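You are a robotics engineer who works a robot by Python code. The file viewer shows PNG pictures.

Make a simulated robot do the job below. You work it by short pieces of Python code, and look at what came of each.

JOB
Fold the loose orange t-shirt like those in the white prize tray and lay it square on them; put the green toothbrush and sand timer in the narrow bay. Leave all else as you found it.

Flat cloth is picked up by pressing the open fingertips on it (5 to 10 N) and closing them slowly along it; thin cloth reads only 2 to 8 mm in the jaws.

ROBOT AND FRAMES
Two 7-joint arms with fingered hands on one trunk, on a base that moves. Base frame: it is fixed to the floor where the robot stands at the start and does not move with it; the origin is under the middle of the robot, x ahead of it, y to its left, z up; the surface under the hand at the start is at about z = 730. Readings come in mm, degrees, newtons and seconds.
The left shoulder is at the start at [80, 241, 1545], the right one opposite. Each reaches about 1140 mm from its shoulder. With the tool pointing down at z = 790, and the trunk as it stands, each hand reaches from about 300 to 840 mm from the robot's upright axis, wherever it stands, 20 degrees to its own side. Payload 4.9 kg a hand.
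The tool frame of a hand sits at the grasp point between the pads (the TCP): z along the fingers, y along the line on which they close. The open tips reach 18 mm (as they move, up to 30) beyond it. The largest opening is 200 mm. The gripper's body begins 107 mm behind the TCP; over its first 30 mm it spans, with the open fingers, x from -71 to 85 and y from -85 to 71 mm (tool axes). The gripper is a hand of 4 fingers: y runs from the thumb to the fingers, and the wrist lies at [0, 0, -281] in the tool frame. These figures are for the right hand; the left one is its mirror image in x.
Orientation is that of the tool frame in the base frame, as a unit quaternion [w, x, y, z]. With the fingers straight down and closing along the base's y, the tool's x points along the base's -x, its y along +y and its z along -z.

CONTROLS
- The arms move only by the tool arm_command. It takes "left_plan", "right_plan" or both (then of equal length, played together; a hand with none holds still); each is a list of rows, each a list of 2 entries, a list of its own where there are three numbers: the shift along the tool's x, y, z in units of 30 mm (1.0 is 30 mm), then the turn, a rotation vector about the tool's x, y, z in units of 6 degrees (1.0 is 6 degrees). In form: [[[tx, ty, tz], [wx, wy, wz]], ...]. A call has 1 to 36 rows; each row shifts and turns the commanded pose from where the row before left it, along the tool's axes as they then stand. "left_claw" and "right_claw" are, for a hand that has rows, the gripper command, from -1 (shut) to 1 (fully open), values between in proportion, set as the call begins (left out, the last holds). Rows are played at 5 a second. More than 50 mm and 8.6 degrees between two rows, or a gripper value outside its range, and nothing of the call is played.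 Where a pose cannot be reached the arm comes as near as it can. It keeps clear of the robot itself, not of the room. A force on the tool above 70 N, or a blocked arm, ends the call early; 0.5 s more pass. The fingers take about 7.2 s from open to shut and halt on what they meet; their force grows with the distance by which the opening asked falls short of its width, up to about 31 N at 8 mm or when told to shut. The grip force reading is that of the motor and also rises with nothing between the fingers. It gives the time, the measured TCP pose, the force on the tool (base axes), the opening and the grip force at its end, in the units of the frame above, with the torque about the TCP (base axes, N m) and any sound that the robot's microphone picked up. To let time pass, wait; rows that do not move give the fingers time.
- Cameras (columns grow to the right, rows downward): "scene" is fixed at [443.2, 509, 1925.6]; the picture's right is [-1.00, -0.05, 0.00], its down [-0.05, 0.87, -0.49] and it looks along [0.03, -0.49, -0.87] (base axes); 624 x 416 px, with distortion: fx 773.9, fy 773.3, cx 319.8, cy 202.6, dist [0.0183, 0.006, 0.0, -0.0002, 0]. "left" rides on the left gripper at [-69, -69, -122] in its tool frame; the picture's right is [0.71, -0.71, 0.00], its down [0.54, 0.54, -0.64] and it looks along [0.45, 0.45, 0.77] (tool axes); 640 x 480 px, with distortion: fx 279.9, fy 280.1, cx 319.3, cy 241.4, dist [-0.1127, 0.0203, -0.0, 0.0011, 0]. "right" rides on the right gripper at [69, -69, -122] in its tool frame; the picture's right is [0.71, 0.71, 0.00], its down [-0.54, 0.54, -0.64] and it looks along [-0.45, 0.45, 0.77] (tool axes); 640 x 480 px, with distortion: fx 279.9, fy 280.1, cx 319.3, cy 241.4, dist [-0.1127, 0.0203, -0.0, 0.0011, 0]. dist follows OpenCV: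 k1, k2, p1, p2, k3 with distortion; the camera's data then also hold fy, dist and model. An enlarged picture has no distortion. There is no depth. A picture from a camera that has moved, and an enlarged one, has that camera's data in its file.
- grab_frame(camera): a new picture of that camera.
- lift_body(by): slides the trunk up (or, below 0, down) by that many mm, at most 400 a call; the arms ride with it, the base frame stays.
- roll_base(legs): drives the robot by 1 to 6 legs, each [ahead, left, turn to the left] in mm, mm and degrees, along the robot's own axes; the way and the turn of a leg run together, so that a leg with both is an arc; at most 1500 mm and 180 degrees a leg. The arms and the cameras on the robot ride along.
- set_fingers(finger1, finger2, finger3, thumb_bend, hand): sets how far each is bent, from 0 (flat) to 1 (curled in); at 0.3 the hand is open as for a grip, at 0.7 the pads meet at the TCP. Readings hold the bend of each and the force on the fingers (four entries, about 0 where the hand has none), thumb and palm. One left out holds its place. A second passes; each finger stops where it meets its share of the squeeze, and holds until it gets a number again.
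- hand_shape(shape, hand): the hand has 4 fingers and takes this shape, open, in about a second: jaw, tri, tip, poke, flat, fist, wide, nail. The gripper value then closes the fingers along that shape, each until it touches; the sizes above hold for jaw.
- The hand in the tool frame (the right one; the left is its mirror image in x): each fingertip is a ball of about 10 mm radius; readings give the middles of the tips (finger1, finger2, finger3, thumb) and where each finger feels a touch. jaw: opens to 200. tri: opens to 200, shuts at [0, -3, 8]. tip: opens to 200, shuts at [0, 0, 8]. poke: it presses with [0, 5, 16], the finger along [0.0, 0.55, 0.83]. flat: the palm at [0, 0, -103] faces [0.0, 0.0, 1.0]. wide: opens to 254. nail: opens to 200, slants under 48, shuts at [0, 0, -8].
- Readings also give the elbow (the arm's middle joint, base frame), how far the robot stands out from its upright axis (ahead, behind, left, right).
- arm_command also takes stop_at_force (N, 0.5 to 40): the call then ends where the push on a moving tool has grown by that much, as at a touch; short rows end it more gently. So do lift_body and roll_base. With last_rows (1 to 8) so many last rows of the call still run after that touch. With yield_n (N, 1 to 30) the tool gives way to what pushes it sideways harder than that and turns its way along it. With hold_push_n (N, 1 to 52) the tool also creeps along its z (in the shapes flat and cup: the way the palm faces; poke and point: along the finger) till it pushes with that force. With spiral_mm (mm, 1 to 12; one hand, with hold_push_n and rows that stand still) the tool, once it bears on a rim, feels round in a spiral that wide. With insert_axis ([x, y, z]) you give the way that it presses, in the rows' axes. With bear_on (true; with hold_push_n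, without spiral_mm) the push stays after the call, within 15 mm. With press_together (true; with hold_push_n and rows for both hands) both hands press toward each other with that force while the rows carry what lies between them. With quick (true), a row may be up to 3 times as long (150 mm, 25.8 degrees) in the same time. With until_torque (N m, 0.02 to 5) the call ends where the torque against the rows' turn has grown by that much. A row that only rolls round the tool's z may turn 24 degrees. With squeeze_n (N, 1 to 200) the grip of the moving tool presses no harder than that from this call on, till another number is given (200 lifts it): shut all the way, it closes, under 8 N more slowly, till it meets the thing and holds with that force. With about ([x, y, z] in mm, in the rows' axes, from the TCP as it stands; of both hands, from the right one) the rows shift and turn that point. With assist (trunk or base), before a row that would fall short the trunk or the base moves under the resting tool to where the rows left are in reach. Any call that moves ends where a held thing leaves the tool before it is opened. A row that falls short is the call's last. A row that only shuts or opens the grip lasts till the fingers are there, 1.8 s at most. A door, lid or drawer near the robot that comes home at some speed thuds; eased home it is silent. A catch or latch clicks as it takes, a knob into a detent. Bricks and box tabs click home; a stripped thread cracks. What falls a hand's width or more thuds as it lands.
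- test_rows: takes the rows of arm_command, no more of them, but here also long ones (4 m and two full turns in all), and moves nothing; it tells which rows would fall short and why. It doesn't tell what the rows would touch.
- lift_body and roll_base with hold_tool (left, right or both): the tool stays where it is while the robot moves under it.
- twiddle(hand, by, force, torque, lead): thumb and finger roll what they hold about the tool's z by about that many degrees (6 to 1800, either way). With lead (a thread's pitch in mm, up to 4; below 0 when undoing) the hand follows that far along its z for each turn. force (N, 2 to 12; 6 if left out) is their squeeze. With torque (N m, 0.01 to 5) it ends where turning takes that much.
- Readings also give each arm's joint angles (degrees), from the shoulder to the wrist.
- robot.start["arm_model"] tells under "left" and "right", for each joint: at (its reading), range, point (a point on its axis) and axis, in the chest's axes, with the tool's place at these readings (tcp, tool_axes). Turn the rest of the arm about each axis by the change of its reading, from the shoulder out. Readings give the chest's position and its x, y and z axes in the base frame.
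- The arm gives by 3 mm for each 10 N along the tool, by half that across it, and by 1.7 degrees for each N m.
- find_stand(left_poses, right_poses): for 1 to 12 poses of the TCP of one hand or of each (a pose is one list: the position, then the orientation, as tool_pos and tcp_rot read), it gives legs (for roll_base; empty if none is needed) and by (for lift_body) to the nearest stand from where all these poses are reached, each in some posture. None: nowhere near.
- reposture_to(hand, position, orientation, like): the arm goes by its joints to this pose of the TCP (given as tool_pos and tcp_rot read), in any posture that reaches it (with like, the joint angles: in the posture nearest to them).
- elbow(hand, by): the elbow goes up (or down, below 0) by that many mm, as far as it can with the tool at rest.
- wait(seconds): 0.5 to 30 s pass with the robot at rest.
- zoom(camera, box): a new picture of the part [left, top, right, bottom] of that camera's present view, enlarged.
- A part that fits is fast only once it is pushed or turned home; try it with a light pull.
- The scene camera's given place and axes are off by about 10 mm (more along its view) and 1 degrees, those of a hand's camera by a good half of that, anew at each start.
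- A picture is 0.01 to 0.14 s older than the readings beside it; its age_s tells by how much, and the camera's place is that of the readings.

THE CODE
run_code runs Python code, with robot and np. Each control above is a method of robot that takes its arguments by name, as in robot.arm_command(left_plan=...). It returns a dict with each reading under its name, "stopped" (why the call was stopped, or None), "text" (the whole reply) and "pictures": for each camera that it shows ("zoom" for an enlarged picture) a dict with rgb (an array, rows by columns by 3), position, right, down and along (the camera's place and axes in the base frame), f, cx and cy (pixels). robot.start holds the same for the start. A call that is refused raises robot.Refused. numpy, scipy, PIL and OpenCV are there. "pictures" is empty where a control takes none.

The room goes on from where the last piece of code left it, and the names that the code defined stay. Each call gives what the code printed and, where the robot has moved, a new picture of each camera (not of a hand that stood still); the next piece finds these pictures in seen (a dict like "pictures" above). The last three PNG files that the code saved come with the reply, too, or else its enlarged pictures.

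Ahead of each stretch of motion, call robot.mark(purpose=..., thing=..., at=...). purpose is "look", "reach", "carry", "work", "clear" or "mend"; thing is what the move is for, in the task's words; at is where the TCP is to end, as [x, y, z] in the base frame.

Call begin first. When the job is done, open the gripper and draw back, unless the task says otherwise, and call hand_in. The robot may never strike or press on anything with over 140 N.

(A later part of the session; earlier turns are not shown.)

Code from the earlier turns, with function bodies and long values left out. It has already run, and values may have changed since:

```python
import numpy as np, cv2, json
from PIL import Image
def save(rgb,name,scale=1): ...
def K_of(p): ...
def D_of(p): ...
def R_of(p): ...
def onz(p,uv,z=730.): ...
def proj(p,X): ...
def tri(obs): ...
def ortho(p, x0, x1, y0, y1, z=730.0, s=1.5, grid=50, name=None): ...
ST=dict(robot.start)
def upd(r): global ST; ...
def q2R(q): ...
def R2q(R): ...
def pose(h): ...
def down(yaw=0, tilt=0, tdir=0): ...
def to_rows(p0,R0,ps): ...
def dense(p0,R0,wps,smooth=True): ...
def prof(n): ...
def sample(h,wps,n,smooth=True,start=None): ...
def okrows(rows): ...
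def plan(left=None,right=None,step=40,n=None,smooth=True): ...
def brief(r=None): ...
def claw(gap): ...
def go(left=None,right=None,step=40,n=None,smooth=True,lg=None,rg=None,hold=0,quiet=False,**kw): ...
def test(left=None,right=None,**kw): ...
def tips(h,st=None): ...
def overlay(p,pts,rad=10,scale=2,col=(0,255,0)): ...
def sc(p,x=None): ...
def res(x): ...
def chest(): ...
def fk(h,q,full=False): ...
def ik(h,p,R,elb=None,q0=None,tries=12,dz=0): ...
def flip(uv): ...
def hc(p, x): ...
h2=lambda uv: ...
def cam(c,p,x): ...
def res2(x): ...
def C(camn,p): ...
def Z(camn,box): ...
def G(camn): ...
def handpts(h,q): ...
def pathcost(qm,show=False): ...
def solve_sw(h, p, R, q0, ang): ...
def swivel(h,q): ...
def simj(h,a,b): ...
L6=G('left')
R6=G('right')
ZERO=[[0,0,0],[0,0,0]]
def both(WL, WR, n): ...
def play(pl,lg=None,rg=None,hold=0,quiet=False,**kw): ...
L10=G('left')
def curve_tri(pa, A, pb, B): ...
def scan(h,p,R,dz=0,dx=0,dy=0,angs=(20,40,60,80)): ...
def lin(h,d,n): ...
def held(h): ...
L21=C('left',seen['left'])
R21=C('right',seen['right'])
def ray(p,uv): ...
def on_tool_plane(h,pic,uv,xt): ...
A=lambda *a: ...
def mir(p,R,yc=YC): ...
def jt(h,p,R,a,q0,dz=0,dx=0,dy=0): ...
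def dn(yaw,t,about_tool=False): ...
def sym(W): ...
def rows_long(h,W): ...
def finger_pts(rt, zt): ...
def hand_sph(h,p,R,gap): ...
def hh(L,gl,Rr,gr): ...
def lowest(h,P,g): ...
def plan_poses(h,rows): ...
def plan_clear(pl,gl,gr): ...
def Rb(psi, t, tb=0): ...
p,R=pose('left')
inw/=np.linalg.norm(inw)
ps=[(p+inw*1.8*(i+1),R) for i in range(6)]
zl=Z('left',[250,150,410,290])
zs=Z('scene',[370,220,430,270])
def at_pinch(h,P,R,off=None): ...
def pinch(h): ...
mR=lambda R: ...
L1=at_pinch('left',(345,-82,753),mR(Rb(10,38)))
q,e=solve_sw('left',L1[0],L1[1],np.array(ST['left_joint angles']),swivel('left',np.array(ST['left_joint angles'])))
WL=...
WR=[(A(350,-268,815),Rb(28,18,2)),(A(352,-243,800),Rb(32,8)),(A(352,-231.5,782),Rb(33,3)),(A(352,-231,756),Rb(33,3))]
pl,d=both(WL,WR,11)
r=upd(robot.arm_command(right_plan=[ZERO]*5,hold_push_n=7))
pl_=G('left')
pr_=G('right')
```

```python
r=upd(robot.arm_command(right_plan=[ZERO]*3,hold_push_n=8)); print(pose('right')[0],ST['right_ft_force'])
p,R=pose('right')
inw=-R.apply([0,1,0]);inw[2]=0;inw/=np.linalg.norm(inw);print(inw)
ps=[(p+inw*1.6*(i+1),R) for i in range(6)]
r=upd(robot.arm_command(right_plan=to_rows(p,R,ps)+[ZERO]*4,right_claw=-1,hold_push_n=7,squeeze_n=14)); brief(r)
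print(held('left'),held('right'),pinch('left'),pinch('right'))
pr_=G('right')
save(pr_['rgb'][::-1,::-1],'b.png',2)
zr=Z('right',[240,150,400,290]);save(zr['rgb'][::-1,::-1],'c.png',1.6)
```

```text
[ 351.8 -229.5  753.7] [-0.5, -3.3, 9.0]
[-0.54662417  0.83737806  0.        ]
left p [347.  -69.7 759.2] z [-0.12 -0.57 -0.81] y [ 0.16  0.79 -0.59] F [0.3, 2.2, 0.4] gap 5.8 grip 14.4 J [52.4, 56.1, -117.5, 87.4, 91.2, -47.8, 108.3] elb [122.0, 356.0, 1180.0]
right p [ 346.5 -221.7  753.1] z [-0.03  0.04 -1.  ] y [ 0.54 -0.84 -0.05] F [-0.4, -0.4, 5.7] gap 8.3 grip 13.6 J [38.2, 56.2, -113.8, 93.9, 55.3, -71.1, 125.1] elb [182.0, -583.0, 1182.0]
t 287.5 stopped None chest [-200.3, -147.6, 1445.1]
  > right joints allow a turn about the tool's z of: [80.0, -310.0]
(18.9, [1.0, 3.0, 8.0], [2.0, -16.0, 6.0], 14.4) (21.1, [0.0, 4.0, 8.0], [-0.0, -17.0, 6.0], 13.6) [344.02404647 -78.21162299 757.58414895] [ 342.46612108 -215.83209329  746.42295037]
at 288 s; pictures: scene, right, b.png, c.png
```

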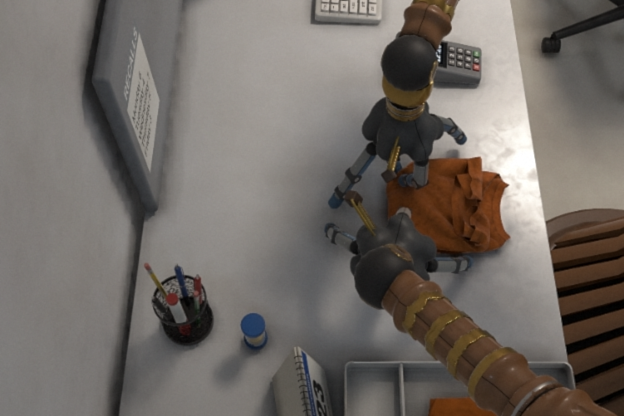

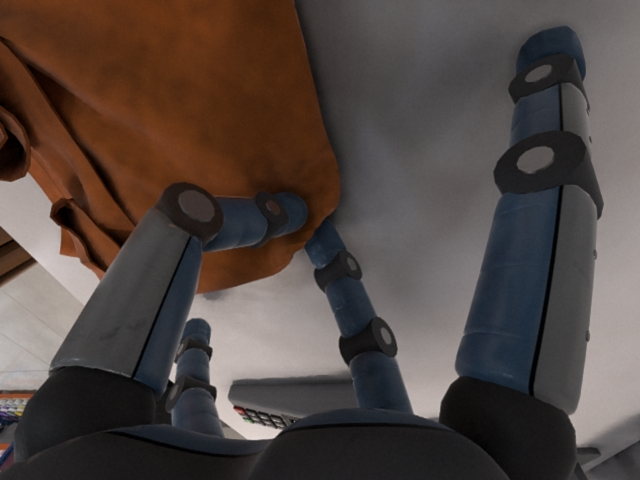

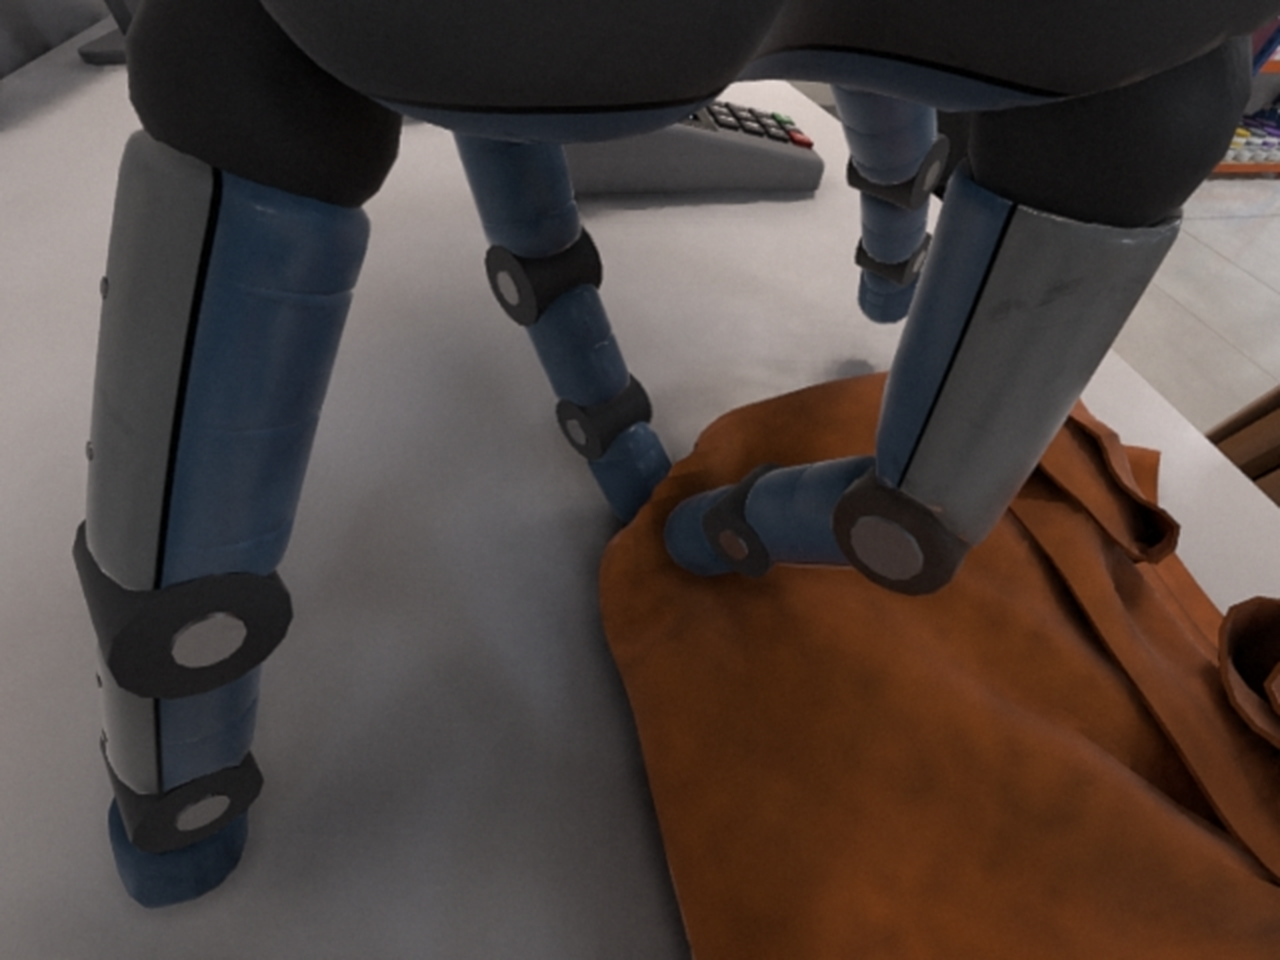

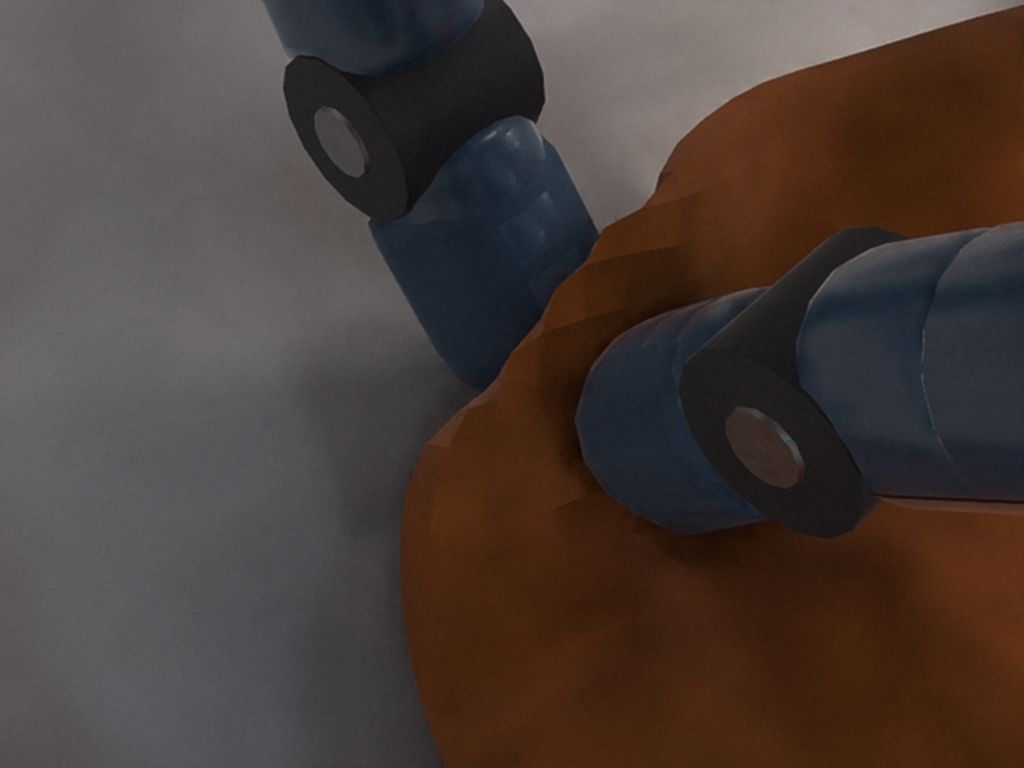

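```python
YC=-154.
def PR(P,R): return at_pinch('right',P,R)
def PL(P,R): 
    p,Rm=mir(A(*P),R,YC);return at_pinch('left',p,Rm)
WR=[PR((347,-225,772),Rb(30,16)),PR((348,-229,815),Rb(30,24,10)),PR((345,-230,878),Rb(44,5,46))]
WL=[PL((345,-230,776),Rb(17,34,2)),PL((346,-230,815),Rb(27,24,14)),PL((345,-230,878),Rb(44,5,46))]
pl,d=both(WL,WR,12)
print(len(pl['left_plan']),d.round(),[c[0] for c in plan_clear(pl,4,6)])
for h in('left','right'):print([min(lowest(h,P,0).values()) for P in plan_poses(h,pl[h+'_plan'])])
print(robot.test_rows(**pl)['text'].split('\n')[0])
```

```text
12 [154. 158. 162. 164. 166. 167. 167. 167. 167. 167. 167. 167.] [41, 43, 44, 41, 37, 32, 28, 25, 24, 24, 25, 26]
[739, 744, 753, 763, 776, 786, 791, 795, 798, 802, 806, 807]
[737, 744, 753, 765, 778, 789, 794, 797, 800, 803, 806, 807]
every row is in reach
at 288 s; pictures: scene
```

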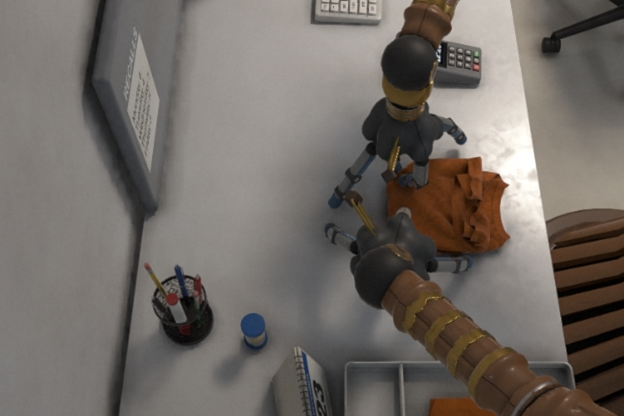

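```python
robot.mark(purpose='carry',thing='folded orange t-shirt',at=[120,258,800])
r=play(pl)
print(held('left'),held('right'),pinch('left'),pinch('right'))
pl_=G('left');pr_=G('right')
save(pl_['rgb'][::-1,::-1],'b.png',2);save(pr_['rgb'][::-1,::-1],'c.png',2)
zs=Z('scene',[350,110,540,290]);save(zs['rgb'],'a.png',1.6)
```

```text
left p [350.1 -71.4 878.6] z [-0.06 -0.76 -0.65] y [ 0.69  0.44 -0.57] F [-0.4, 1.7, 1.6] gap 5.8 grip 13.9 J [64.7, 55.9, -112.4, 99.2, 99.1, -50.4, 67.8] elb [62.0, 403.0, 1180.0]
right p [ 350.3 -238.2  877.2] z [-0.06  0.76 -0.65] y [ 0.69 -0.44 -0.57] F [-0.7, 1.1, -0.4] gap 6.4 grip 13.9 J [69.7, 47.7, -106.5, 98.7, 92.0, -60.8, 67.2] elb [23.0, -678.0, 1134.0]
t 290.5 stopped None chest [-200.8, -148.2, 1443.6]
  > left joints allow a turn about the tool's z of: [240.0, -140.0]
  > right joints allow a turn about the tool's z of: [140.0, -230.0]
(18.9, [1.0, 3.0, 8.0], [2.0, -16.0, 6.0], 13.9) (19.4, [-1.0, 1.0, 9.0], [0.0, -19.0, 8.0], 13.9) [344.54379682 -78.58016868 877.37984265] [ 343.18164432 -228.15095128  876.73028487]
at 291 s; pictures: scene, right, left, b.png, c.png, a.png
```

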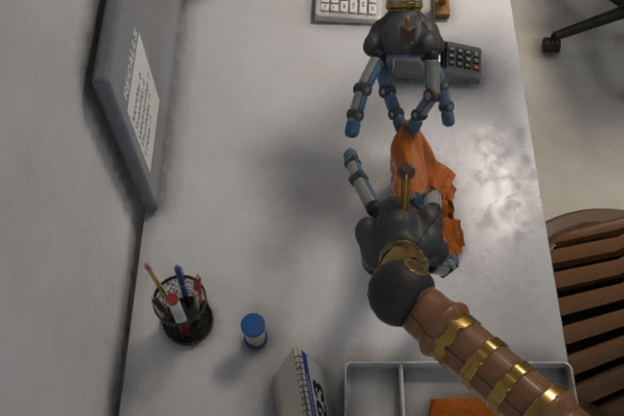

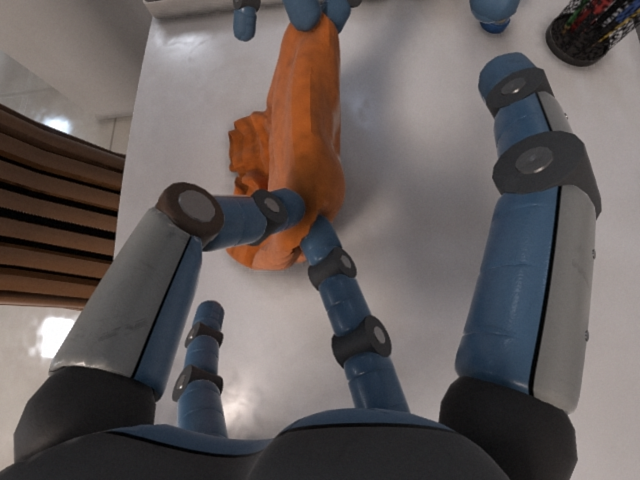

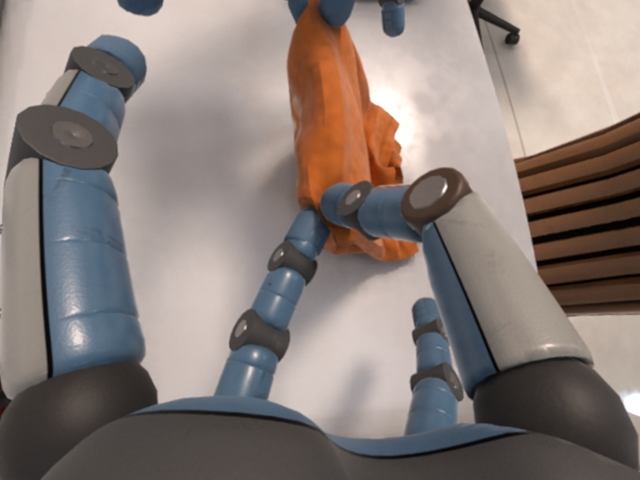

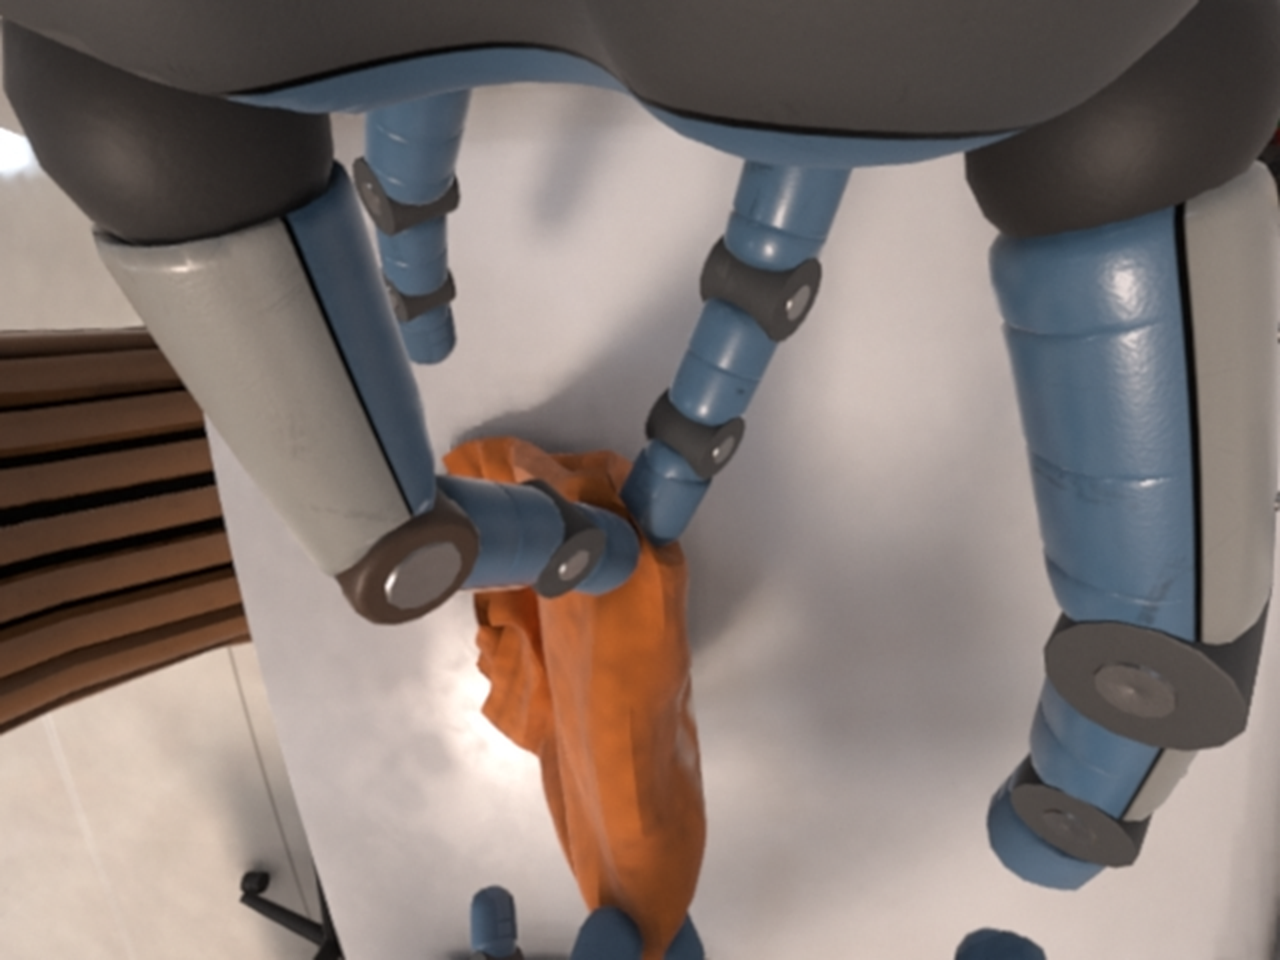

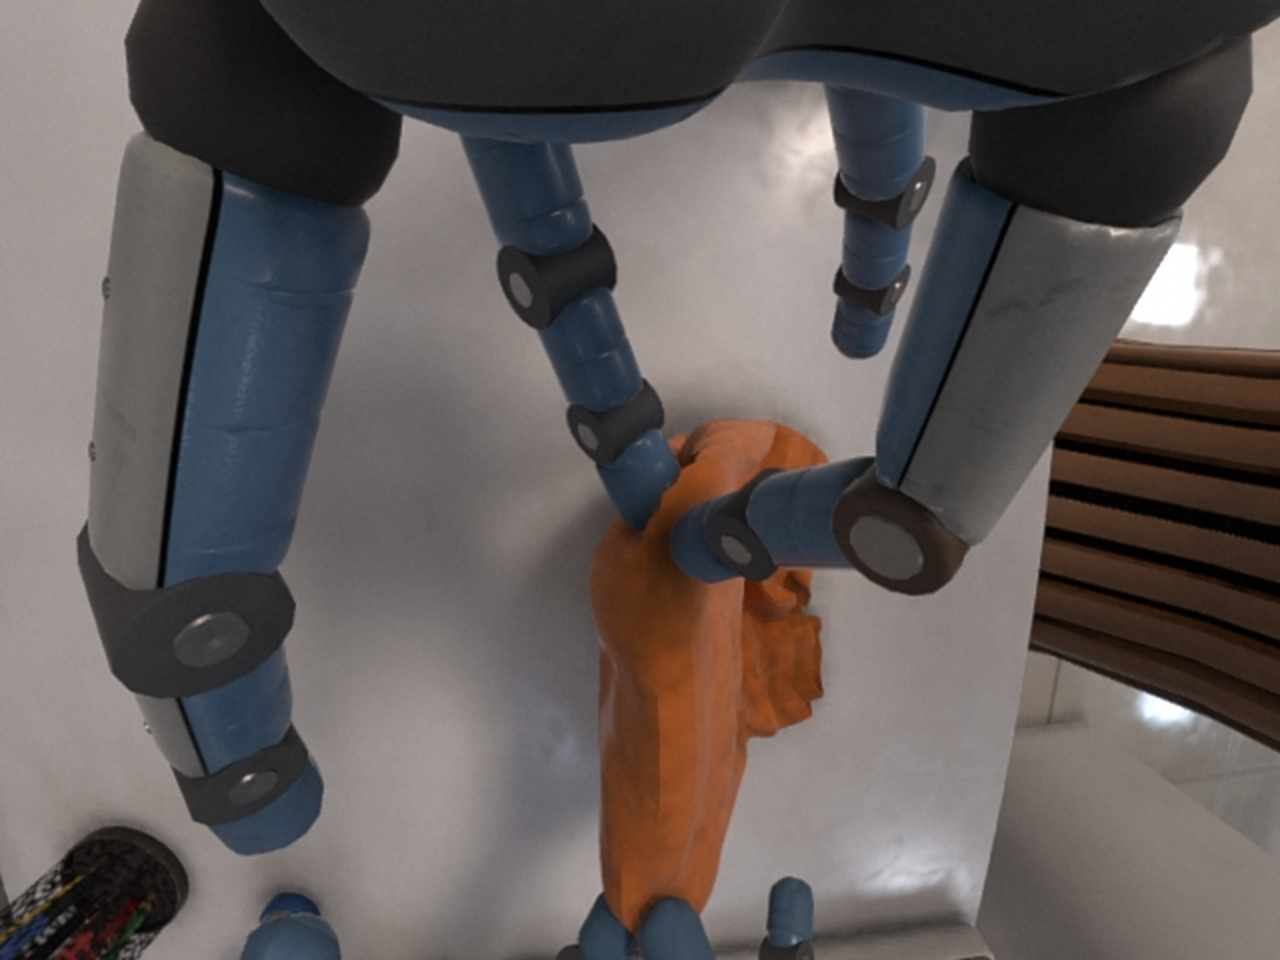

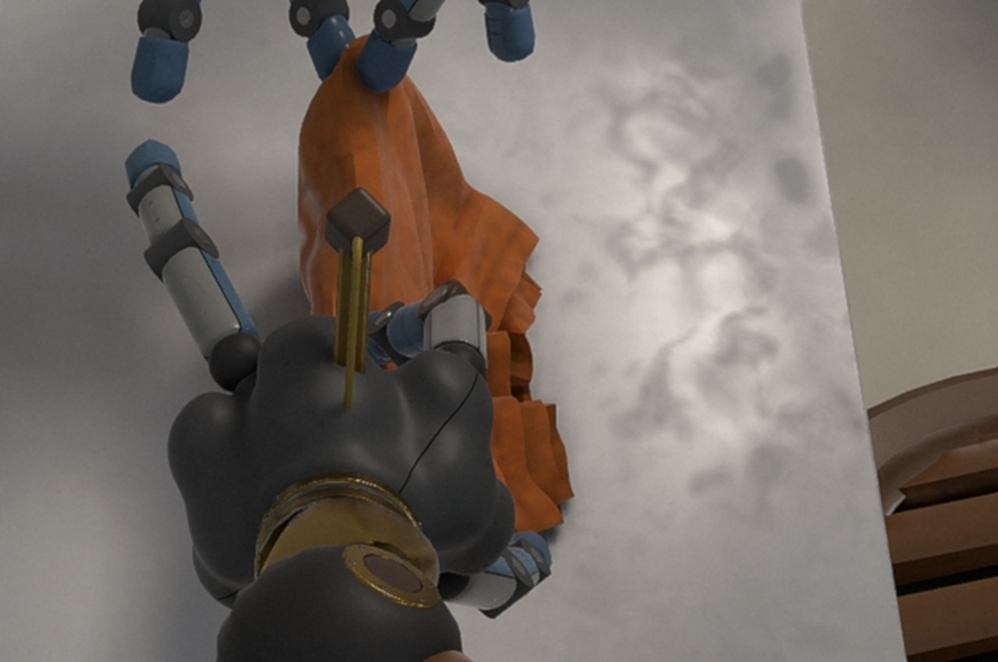

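```python
WR=[PR((352,-230,950),Rb(68,0,61)),PR((385,-230,1030),Rb(92,0,65))]
WL=[PL((352,-230,950),Rb(68,0,61)),PL((385,-230,1030),Rb(92,0,65))]
pl,d=both(WL,WR,11)
print(len(pl['left_plan']),d.round(),[c[0] for c in plan_clear(pl,4,6)])
t=robot.test_rows(**pl)['text'].split('\n')[0];print(t)
assert t.startswith('every') and min(plan_clear(pl,4,6))[0]>15
r=play(pl)
print(held('left'),held('right'),pinch('left'),pinch('right'))
pl_=G('left');pr_=G('right')
save(pl_['rgb'][::-1,::-1],'b.png',2);save(pr_['rgb'][::-1,::-1],'c.png',2)
zs=Z('scene',[280,60,480,260]);save(zs['rgb'],'a.png',1.6)
print([ (k,v) for k,v in ST.items() if not k.startswith(('left','right')) and k not in('text','pictures')])
```

```text
11 [167. 167. 167. 167. 167. 167. 167. 166. 166. 165. 165.] [25, 25, 25, 27, 30, 33, 33, 33, 35, 36, 37]
every row is in reach
left p [ 391.6  -72.1 1035. ] z [-0.   -0.91 -0.42] y [ 1.   -0.02  0.03] F [-1.0, -0.2, 2.2] gap 5.8 grip 13.9 J [69.4, 50.4, -96.9, 103.8, 108.8, -59.8, 17.8] elb [32.0, 398.0, 1155.0]
right p [ 393.6 -237.7 1034.2] z [ 0.    0.91 -0.42] y [1.   0.01 0.03] F [-0.5, -1.4, -2.0] gap 6.4 grip 13.9 J [70.9, 45.4, -92.5, 103.2, 104.6, -66.2, 18.8] elb [17.0, -675.0, 1129.0]
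t 293.4 stopped None chest [-200.7, -148.3, 1444.0]
  > left joints allow a turn about the tool's z of: [190.0, -190.0]
  > right joints allow a turn about the tool's z of: [190.0, -190.0]
(19.4, [1.0, 4.0, 9.0], [2.0, -16.0, 6.0], 13.9) (19.9, [-2.0, 1.0, 9.0], [0.0, -19.0, 8.0], 13.9) [ 385.54775444  -77.86439731 1030.55904883] [ 384.85288451 -230.7370765  1029.67278597]
[('stopped', None), ('t', 293.4), ('trunk travel left (down, up)', [-462.0, 378.0]), ('robot x, y, heading', [-207.4, -147.5, 0.3]), ('stands out', [670.0, 300.0, 640.0, 620.0]), ('chest position', [-200.7, -148.3, 1444.0]), ('chest axes', [[1.0, 0.0009, -0.0038], [-0.0009, 1.0, 0.0], [0.0038, 0.0, 1.0]]), ('arm_model', {'left': {'at': [8.1, 11.63, 5.22, 92.08, -1.1, -103.41, 76.49], 'range': [[-107.0, 107.0], [-66.0, 124.0], [-147.0, 147.0], [2.0, 147.0], [-164.0, 164.0], [-115.0, 115.0], [-172.0, 172.0]], 'point': [[73.4, 241.5, 110.7], [73.8, 241.5, 0.4], [101.1, 245.3, -130.9], [204.2, 263.5, -428.8], [338.8, 294.9, -437.3], [603.8, 358.4, -370.0], [604.3, 358.5, -440.0]], 'axis': [[-0.004, 0.0004, 1.0], [0.1408, -0.99, 0.0009], [-0.2034, -0.028, 0.9787], [0.2284, -0.9734, 0.0196], [-0.944, -0.2264, -0.2399], [0.2329, -0.9725, 0.001], [-0.0082, -0.0009, 1.0]], 'slides': [False, False, False, False, False, False, False], 'tcp': [606.1, 358.7, -650.7], 'tool_axes': [[-1.0, 0.0008, -0.0082], [0.0008, 1.0, 0.0009], [0.0082, 0.0009, -1.0]]}, 'right': {'at': [52.61, 48.61, -88.98, 99.49, 48.94, -96.91, -46.1], 'range': [[-107.0, 107.0], [-66.0, 124.0], [-147.0, 147.0], [2.0, 147.0], [-164.0, 164.0], [-115.0, 115.0], [-172.0, 172.0]], 'point': [[73.4, -240.3, 110.8], [73.8, -240.4, 0.5], [135.3, -320.4, -87.9], [311.9, -482.3, -293.6], [430.5, -411.7, -303.9], [631.2, -218.6, -268.9], [631.7, -218.6, -338.9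]], 'axis': [[0.004, -0.0004, -1.0], [-0.7945, -0.6072, -0.003], [0.4582, -0.5963, -0.6592], [0.3843, -0.5358, 0.7518], [0.715, 0.6879, 0.1248], [0.6928, -0.7211, 0.0056], [0.0072, -0.0009, -1.0]], 'slides': [False, False, False, False, False, False, False], 'tcp': [633.2, -218.8, -549.6], 'tool_axes': [[-1.0, 0.0007, -0.0072], [0.0007, 1.0, -0.0009], [0.0072, -0.0009, -1.0]]}}), ('stopped in row 9 (right hand)', "the force on the tool changed by as much as was asked; the commanded pose now lies on the row's line, as far along as the tool got")]
at 295 s; pictures: scene, right, left, b.png, c.png, a.png
```

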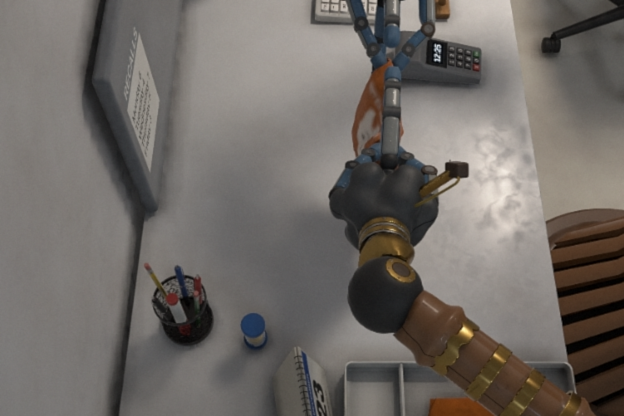

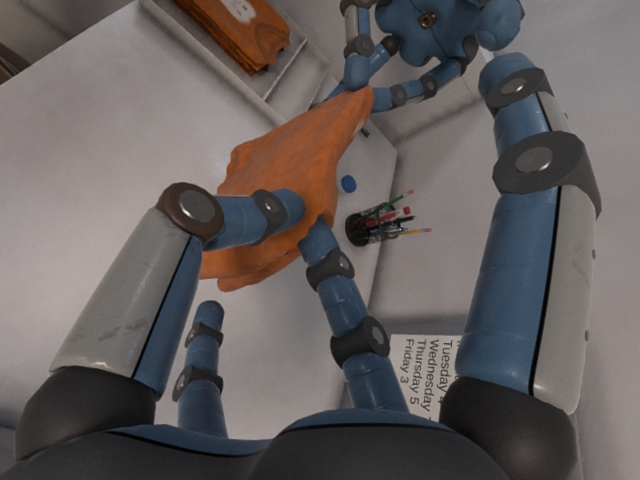

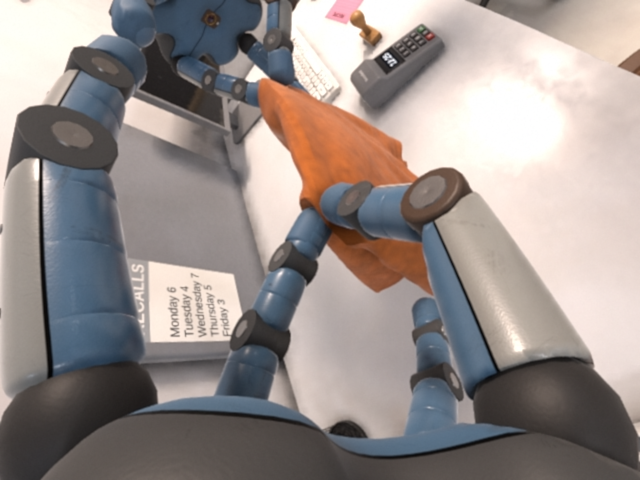

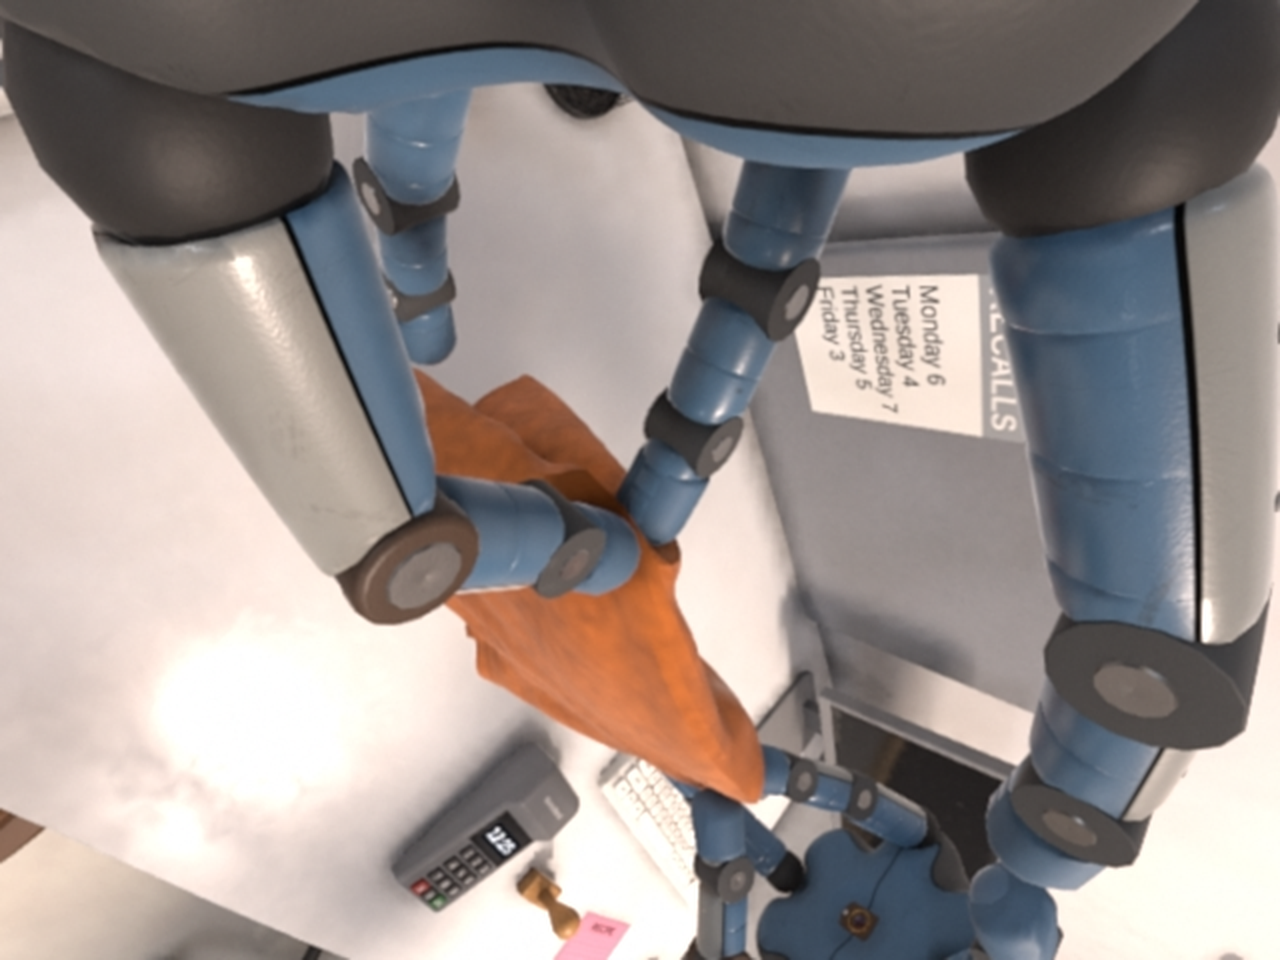

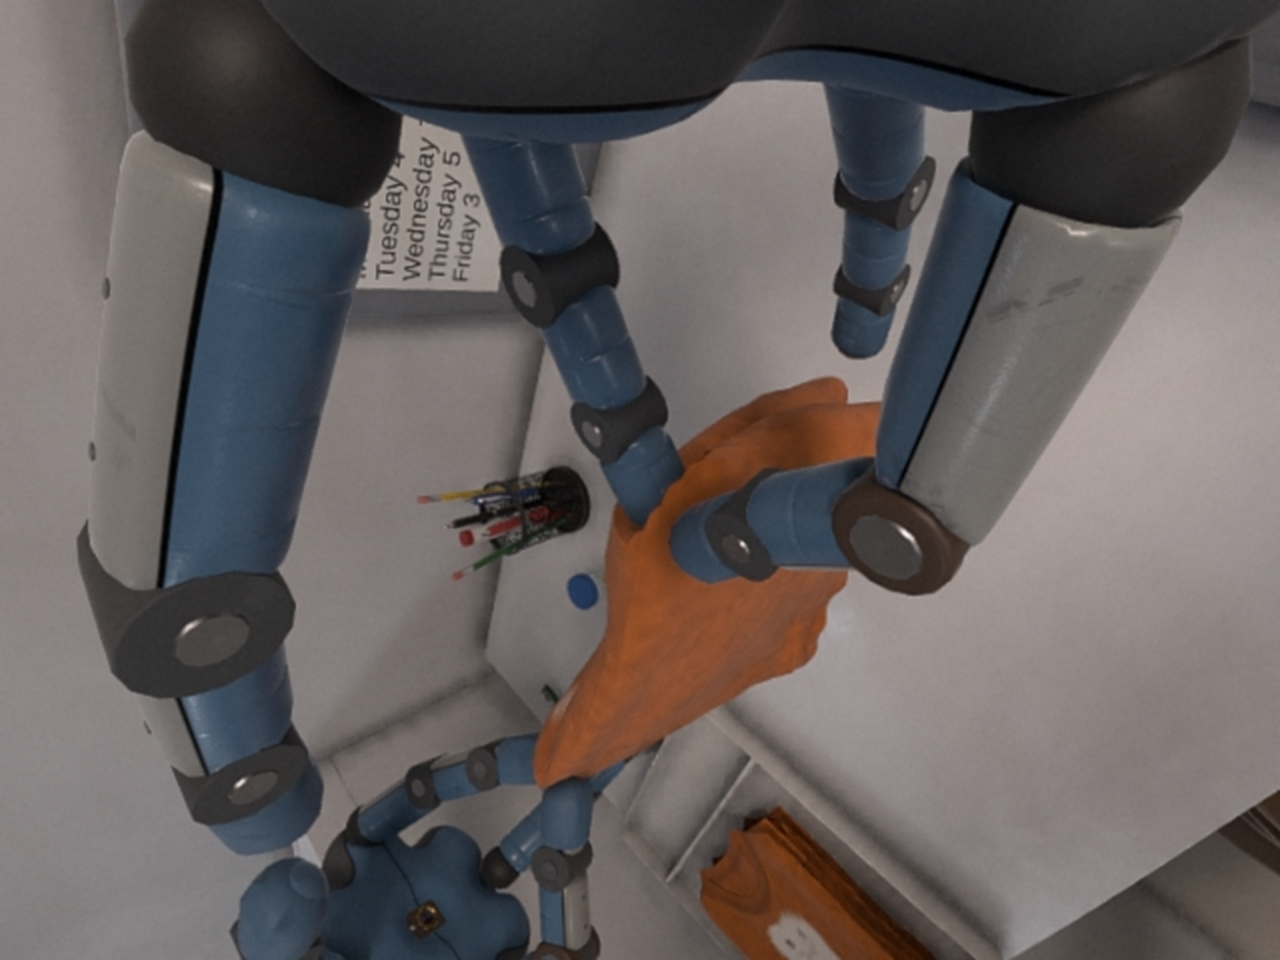

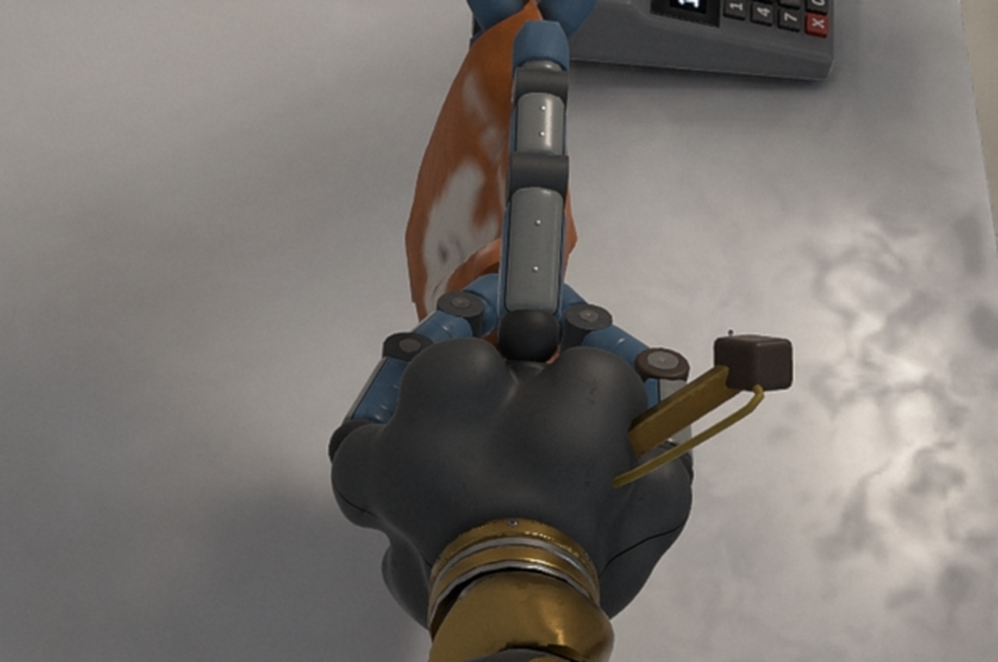

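```python
z1=Z('right',[0,0,320,200]);save(z1['rgb'][::-1,::-1],'a.png',1.8)
z2=Z('right',[300,0,560,220]);save(z2['rgb'][::-1,::-1],'b.png',1.8)
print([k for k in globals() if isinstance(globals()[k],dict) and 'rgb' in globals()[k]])
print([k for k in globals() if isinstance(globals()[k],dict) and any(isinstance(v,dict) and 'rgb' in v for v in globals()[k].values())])
ortho(pr_,-400,1000,300,1700,z=0,s=.6,grid=100,name='c.png')
```

```text
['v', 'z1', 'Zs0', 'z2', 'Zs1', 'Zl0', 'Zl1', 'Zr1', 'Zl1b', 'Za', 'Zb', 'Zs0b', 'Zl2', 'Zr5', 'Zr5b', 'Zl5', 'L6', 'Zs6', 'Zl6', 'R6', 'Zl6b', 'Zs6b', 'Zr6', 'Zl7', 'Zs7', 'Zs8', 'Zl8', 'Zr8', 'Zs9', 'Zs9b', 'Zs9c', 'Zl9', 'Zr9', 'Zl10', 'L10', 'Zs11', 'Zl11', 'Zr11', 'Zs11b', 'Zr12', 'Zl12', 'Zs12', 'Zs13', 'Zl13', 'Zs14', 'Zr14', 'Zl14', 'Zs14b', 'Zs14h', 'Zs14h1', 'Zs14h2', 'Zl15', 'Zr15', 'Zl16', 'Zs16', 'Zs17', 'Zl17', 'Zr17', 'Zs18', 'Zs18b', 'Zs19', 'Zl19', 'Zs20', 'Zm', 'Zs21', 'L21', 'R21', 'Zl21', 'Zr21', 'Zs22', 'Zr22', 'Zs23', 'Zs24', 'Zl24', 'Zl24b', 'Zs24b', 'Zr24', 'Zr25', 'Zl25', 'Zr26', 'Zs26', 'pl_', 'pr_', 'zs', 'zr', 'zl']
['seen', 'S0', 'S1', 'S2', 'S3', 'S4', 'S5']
at 295 s; pictures: a.png, b.png, c.png
```

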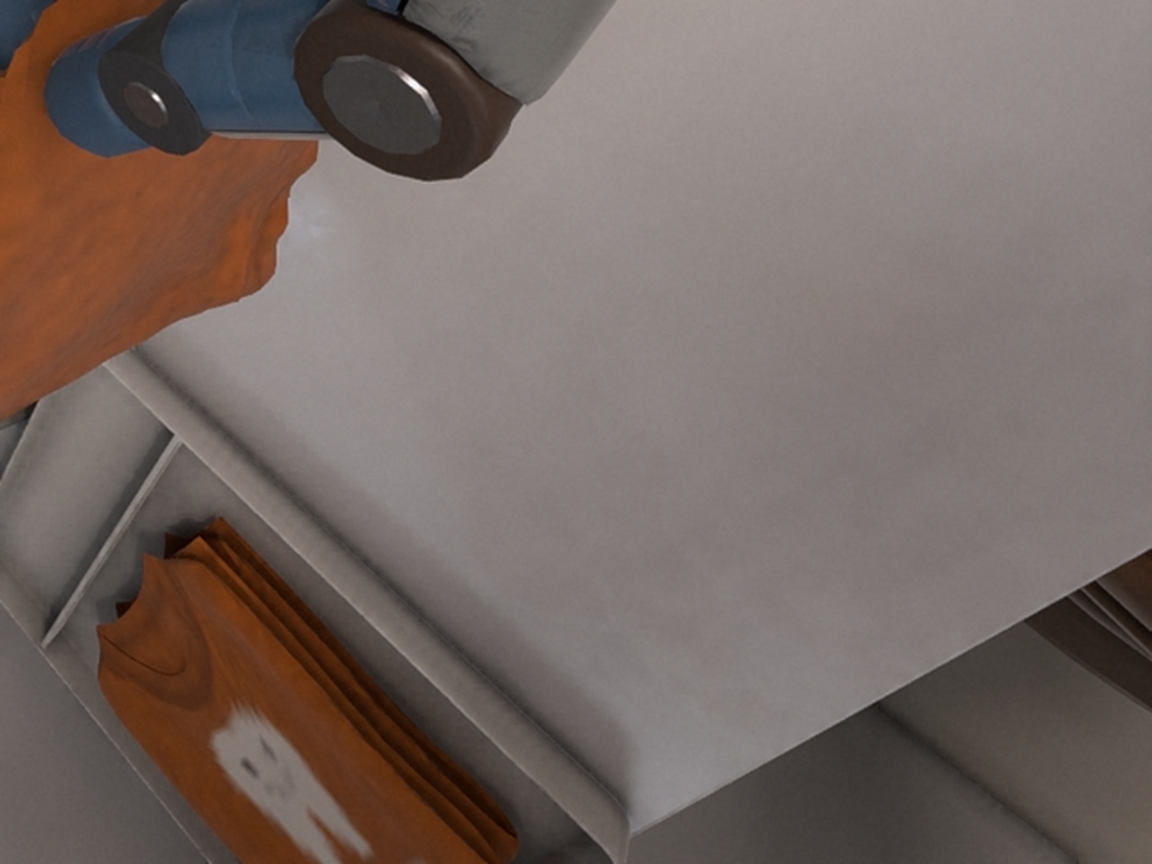

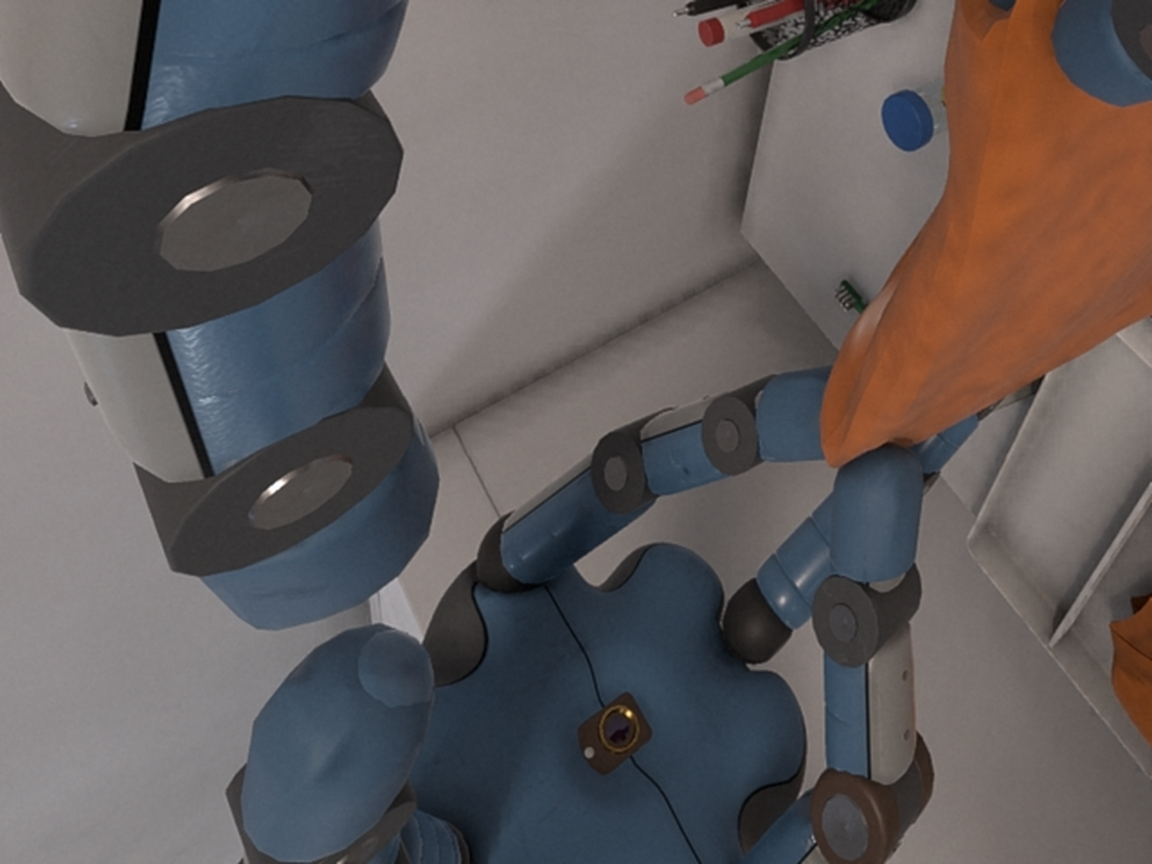

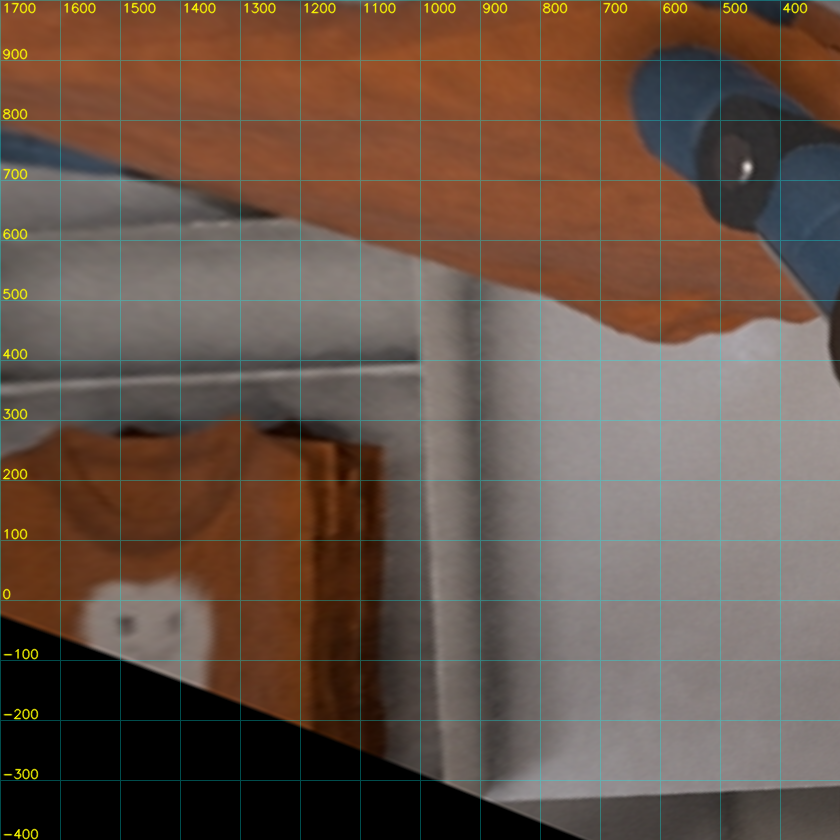

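```python
def sheet(items,name,cols=3,fl=True):
    ims=[]
    for nm,p in items:
        im=np.ascontiguousarray(p['rgb'][::-1,::-1] if fl else p['rgb']).astype(np.uint8)
        im=cv2.resize(im,(640,480));cv2.putText(im,nm+' '+str(np.round(p['position']).astype(int).tolist()),(5,470),0,.6,(0,255,0),2);ims.append(im)
    while len(ims)%cols: ims.append(np.zeros_like(ims[0]))
    Image.fromarray(np.vstack([np.hstack(ims[i:i+cols]) for i in range(0,len(ims),cols)])).save(name)
it=[]
for k in('S0','S1','S2','S3','S4','S5'):
    for c in('left','right'):
        if c in globals()[k]: it.append((k+c,globals()[k][c]))
it+=[('R6',R6),('R21',R21),('L6',L6),('L10',L10),('L21',L21)]
print([n for n,_ in it])
sheet(it[:6],'a.png');sheet(it[6:12],'b.png')
if it[12:]: sheet(it[12:],'c.png')
```

```text
['S0left', 'S0right', 'S1left', 'S1right', 'S2left', 'S2right', 'S3left', 'S3right', 'S4left', 'S4right', 'S5left', 'S5right', 'R6', 'R21', 'L6', 'L10', 'L21']
at 295 s; pictures: a.png, b.png, c.png
```

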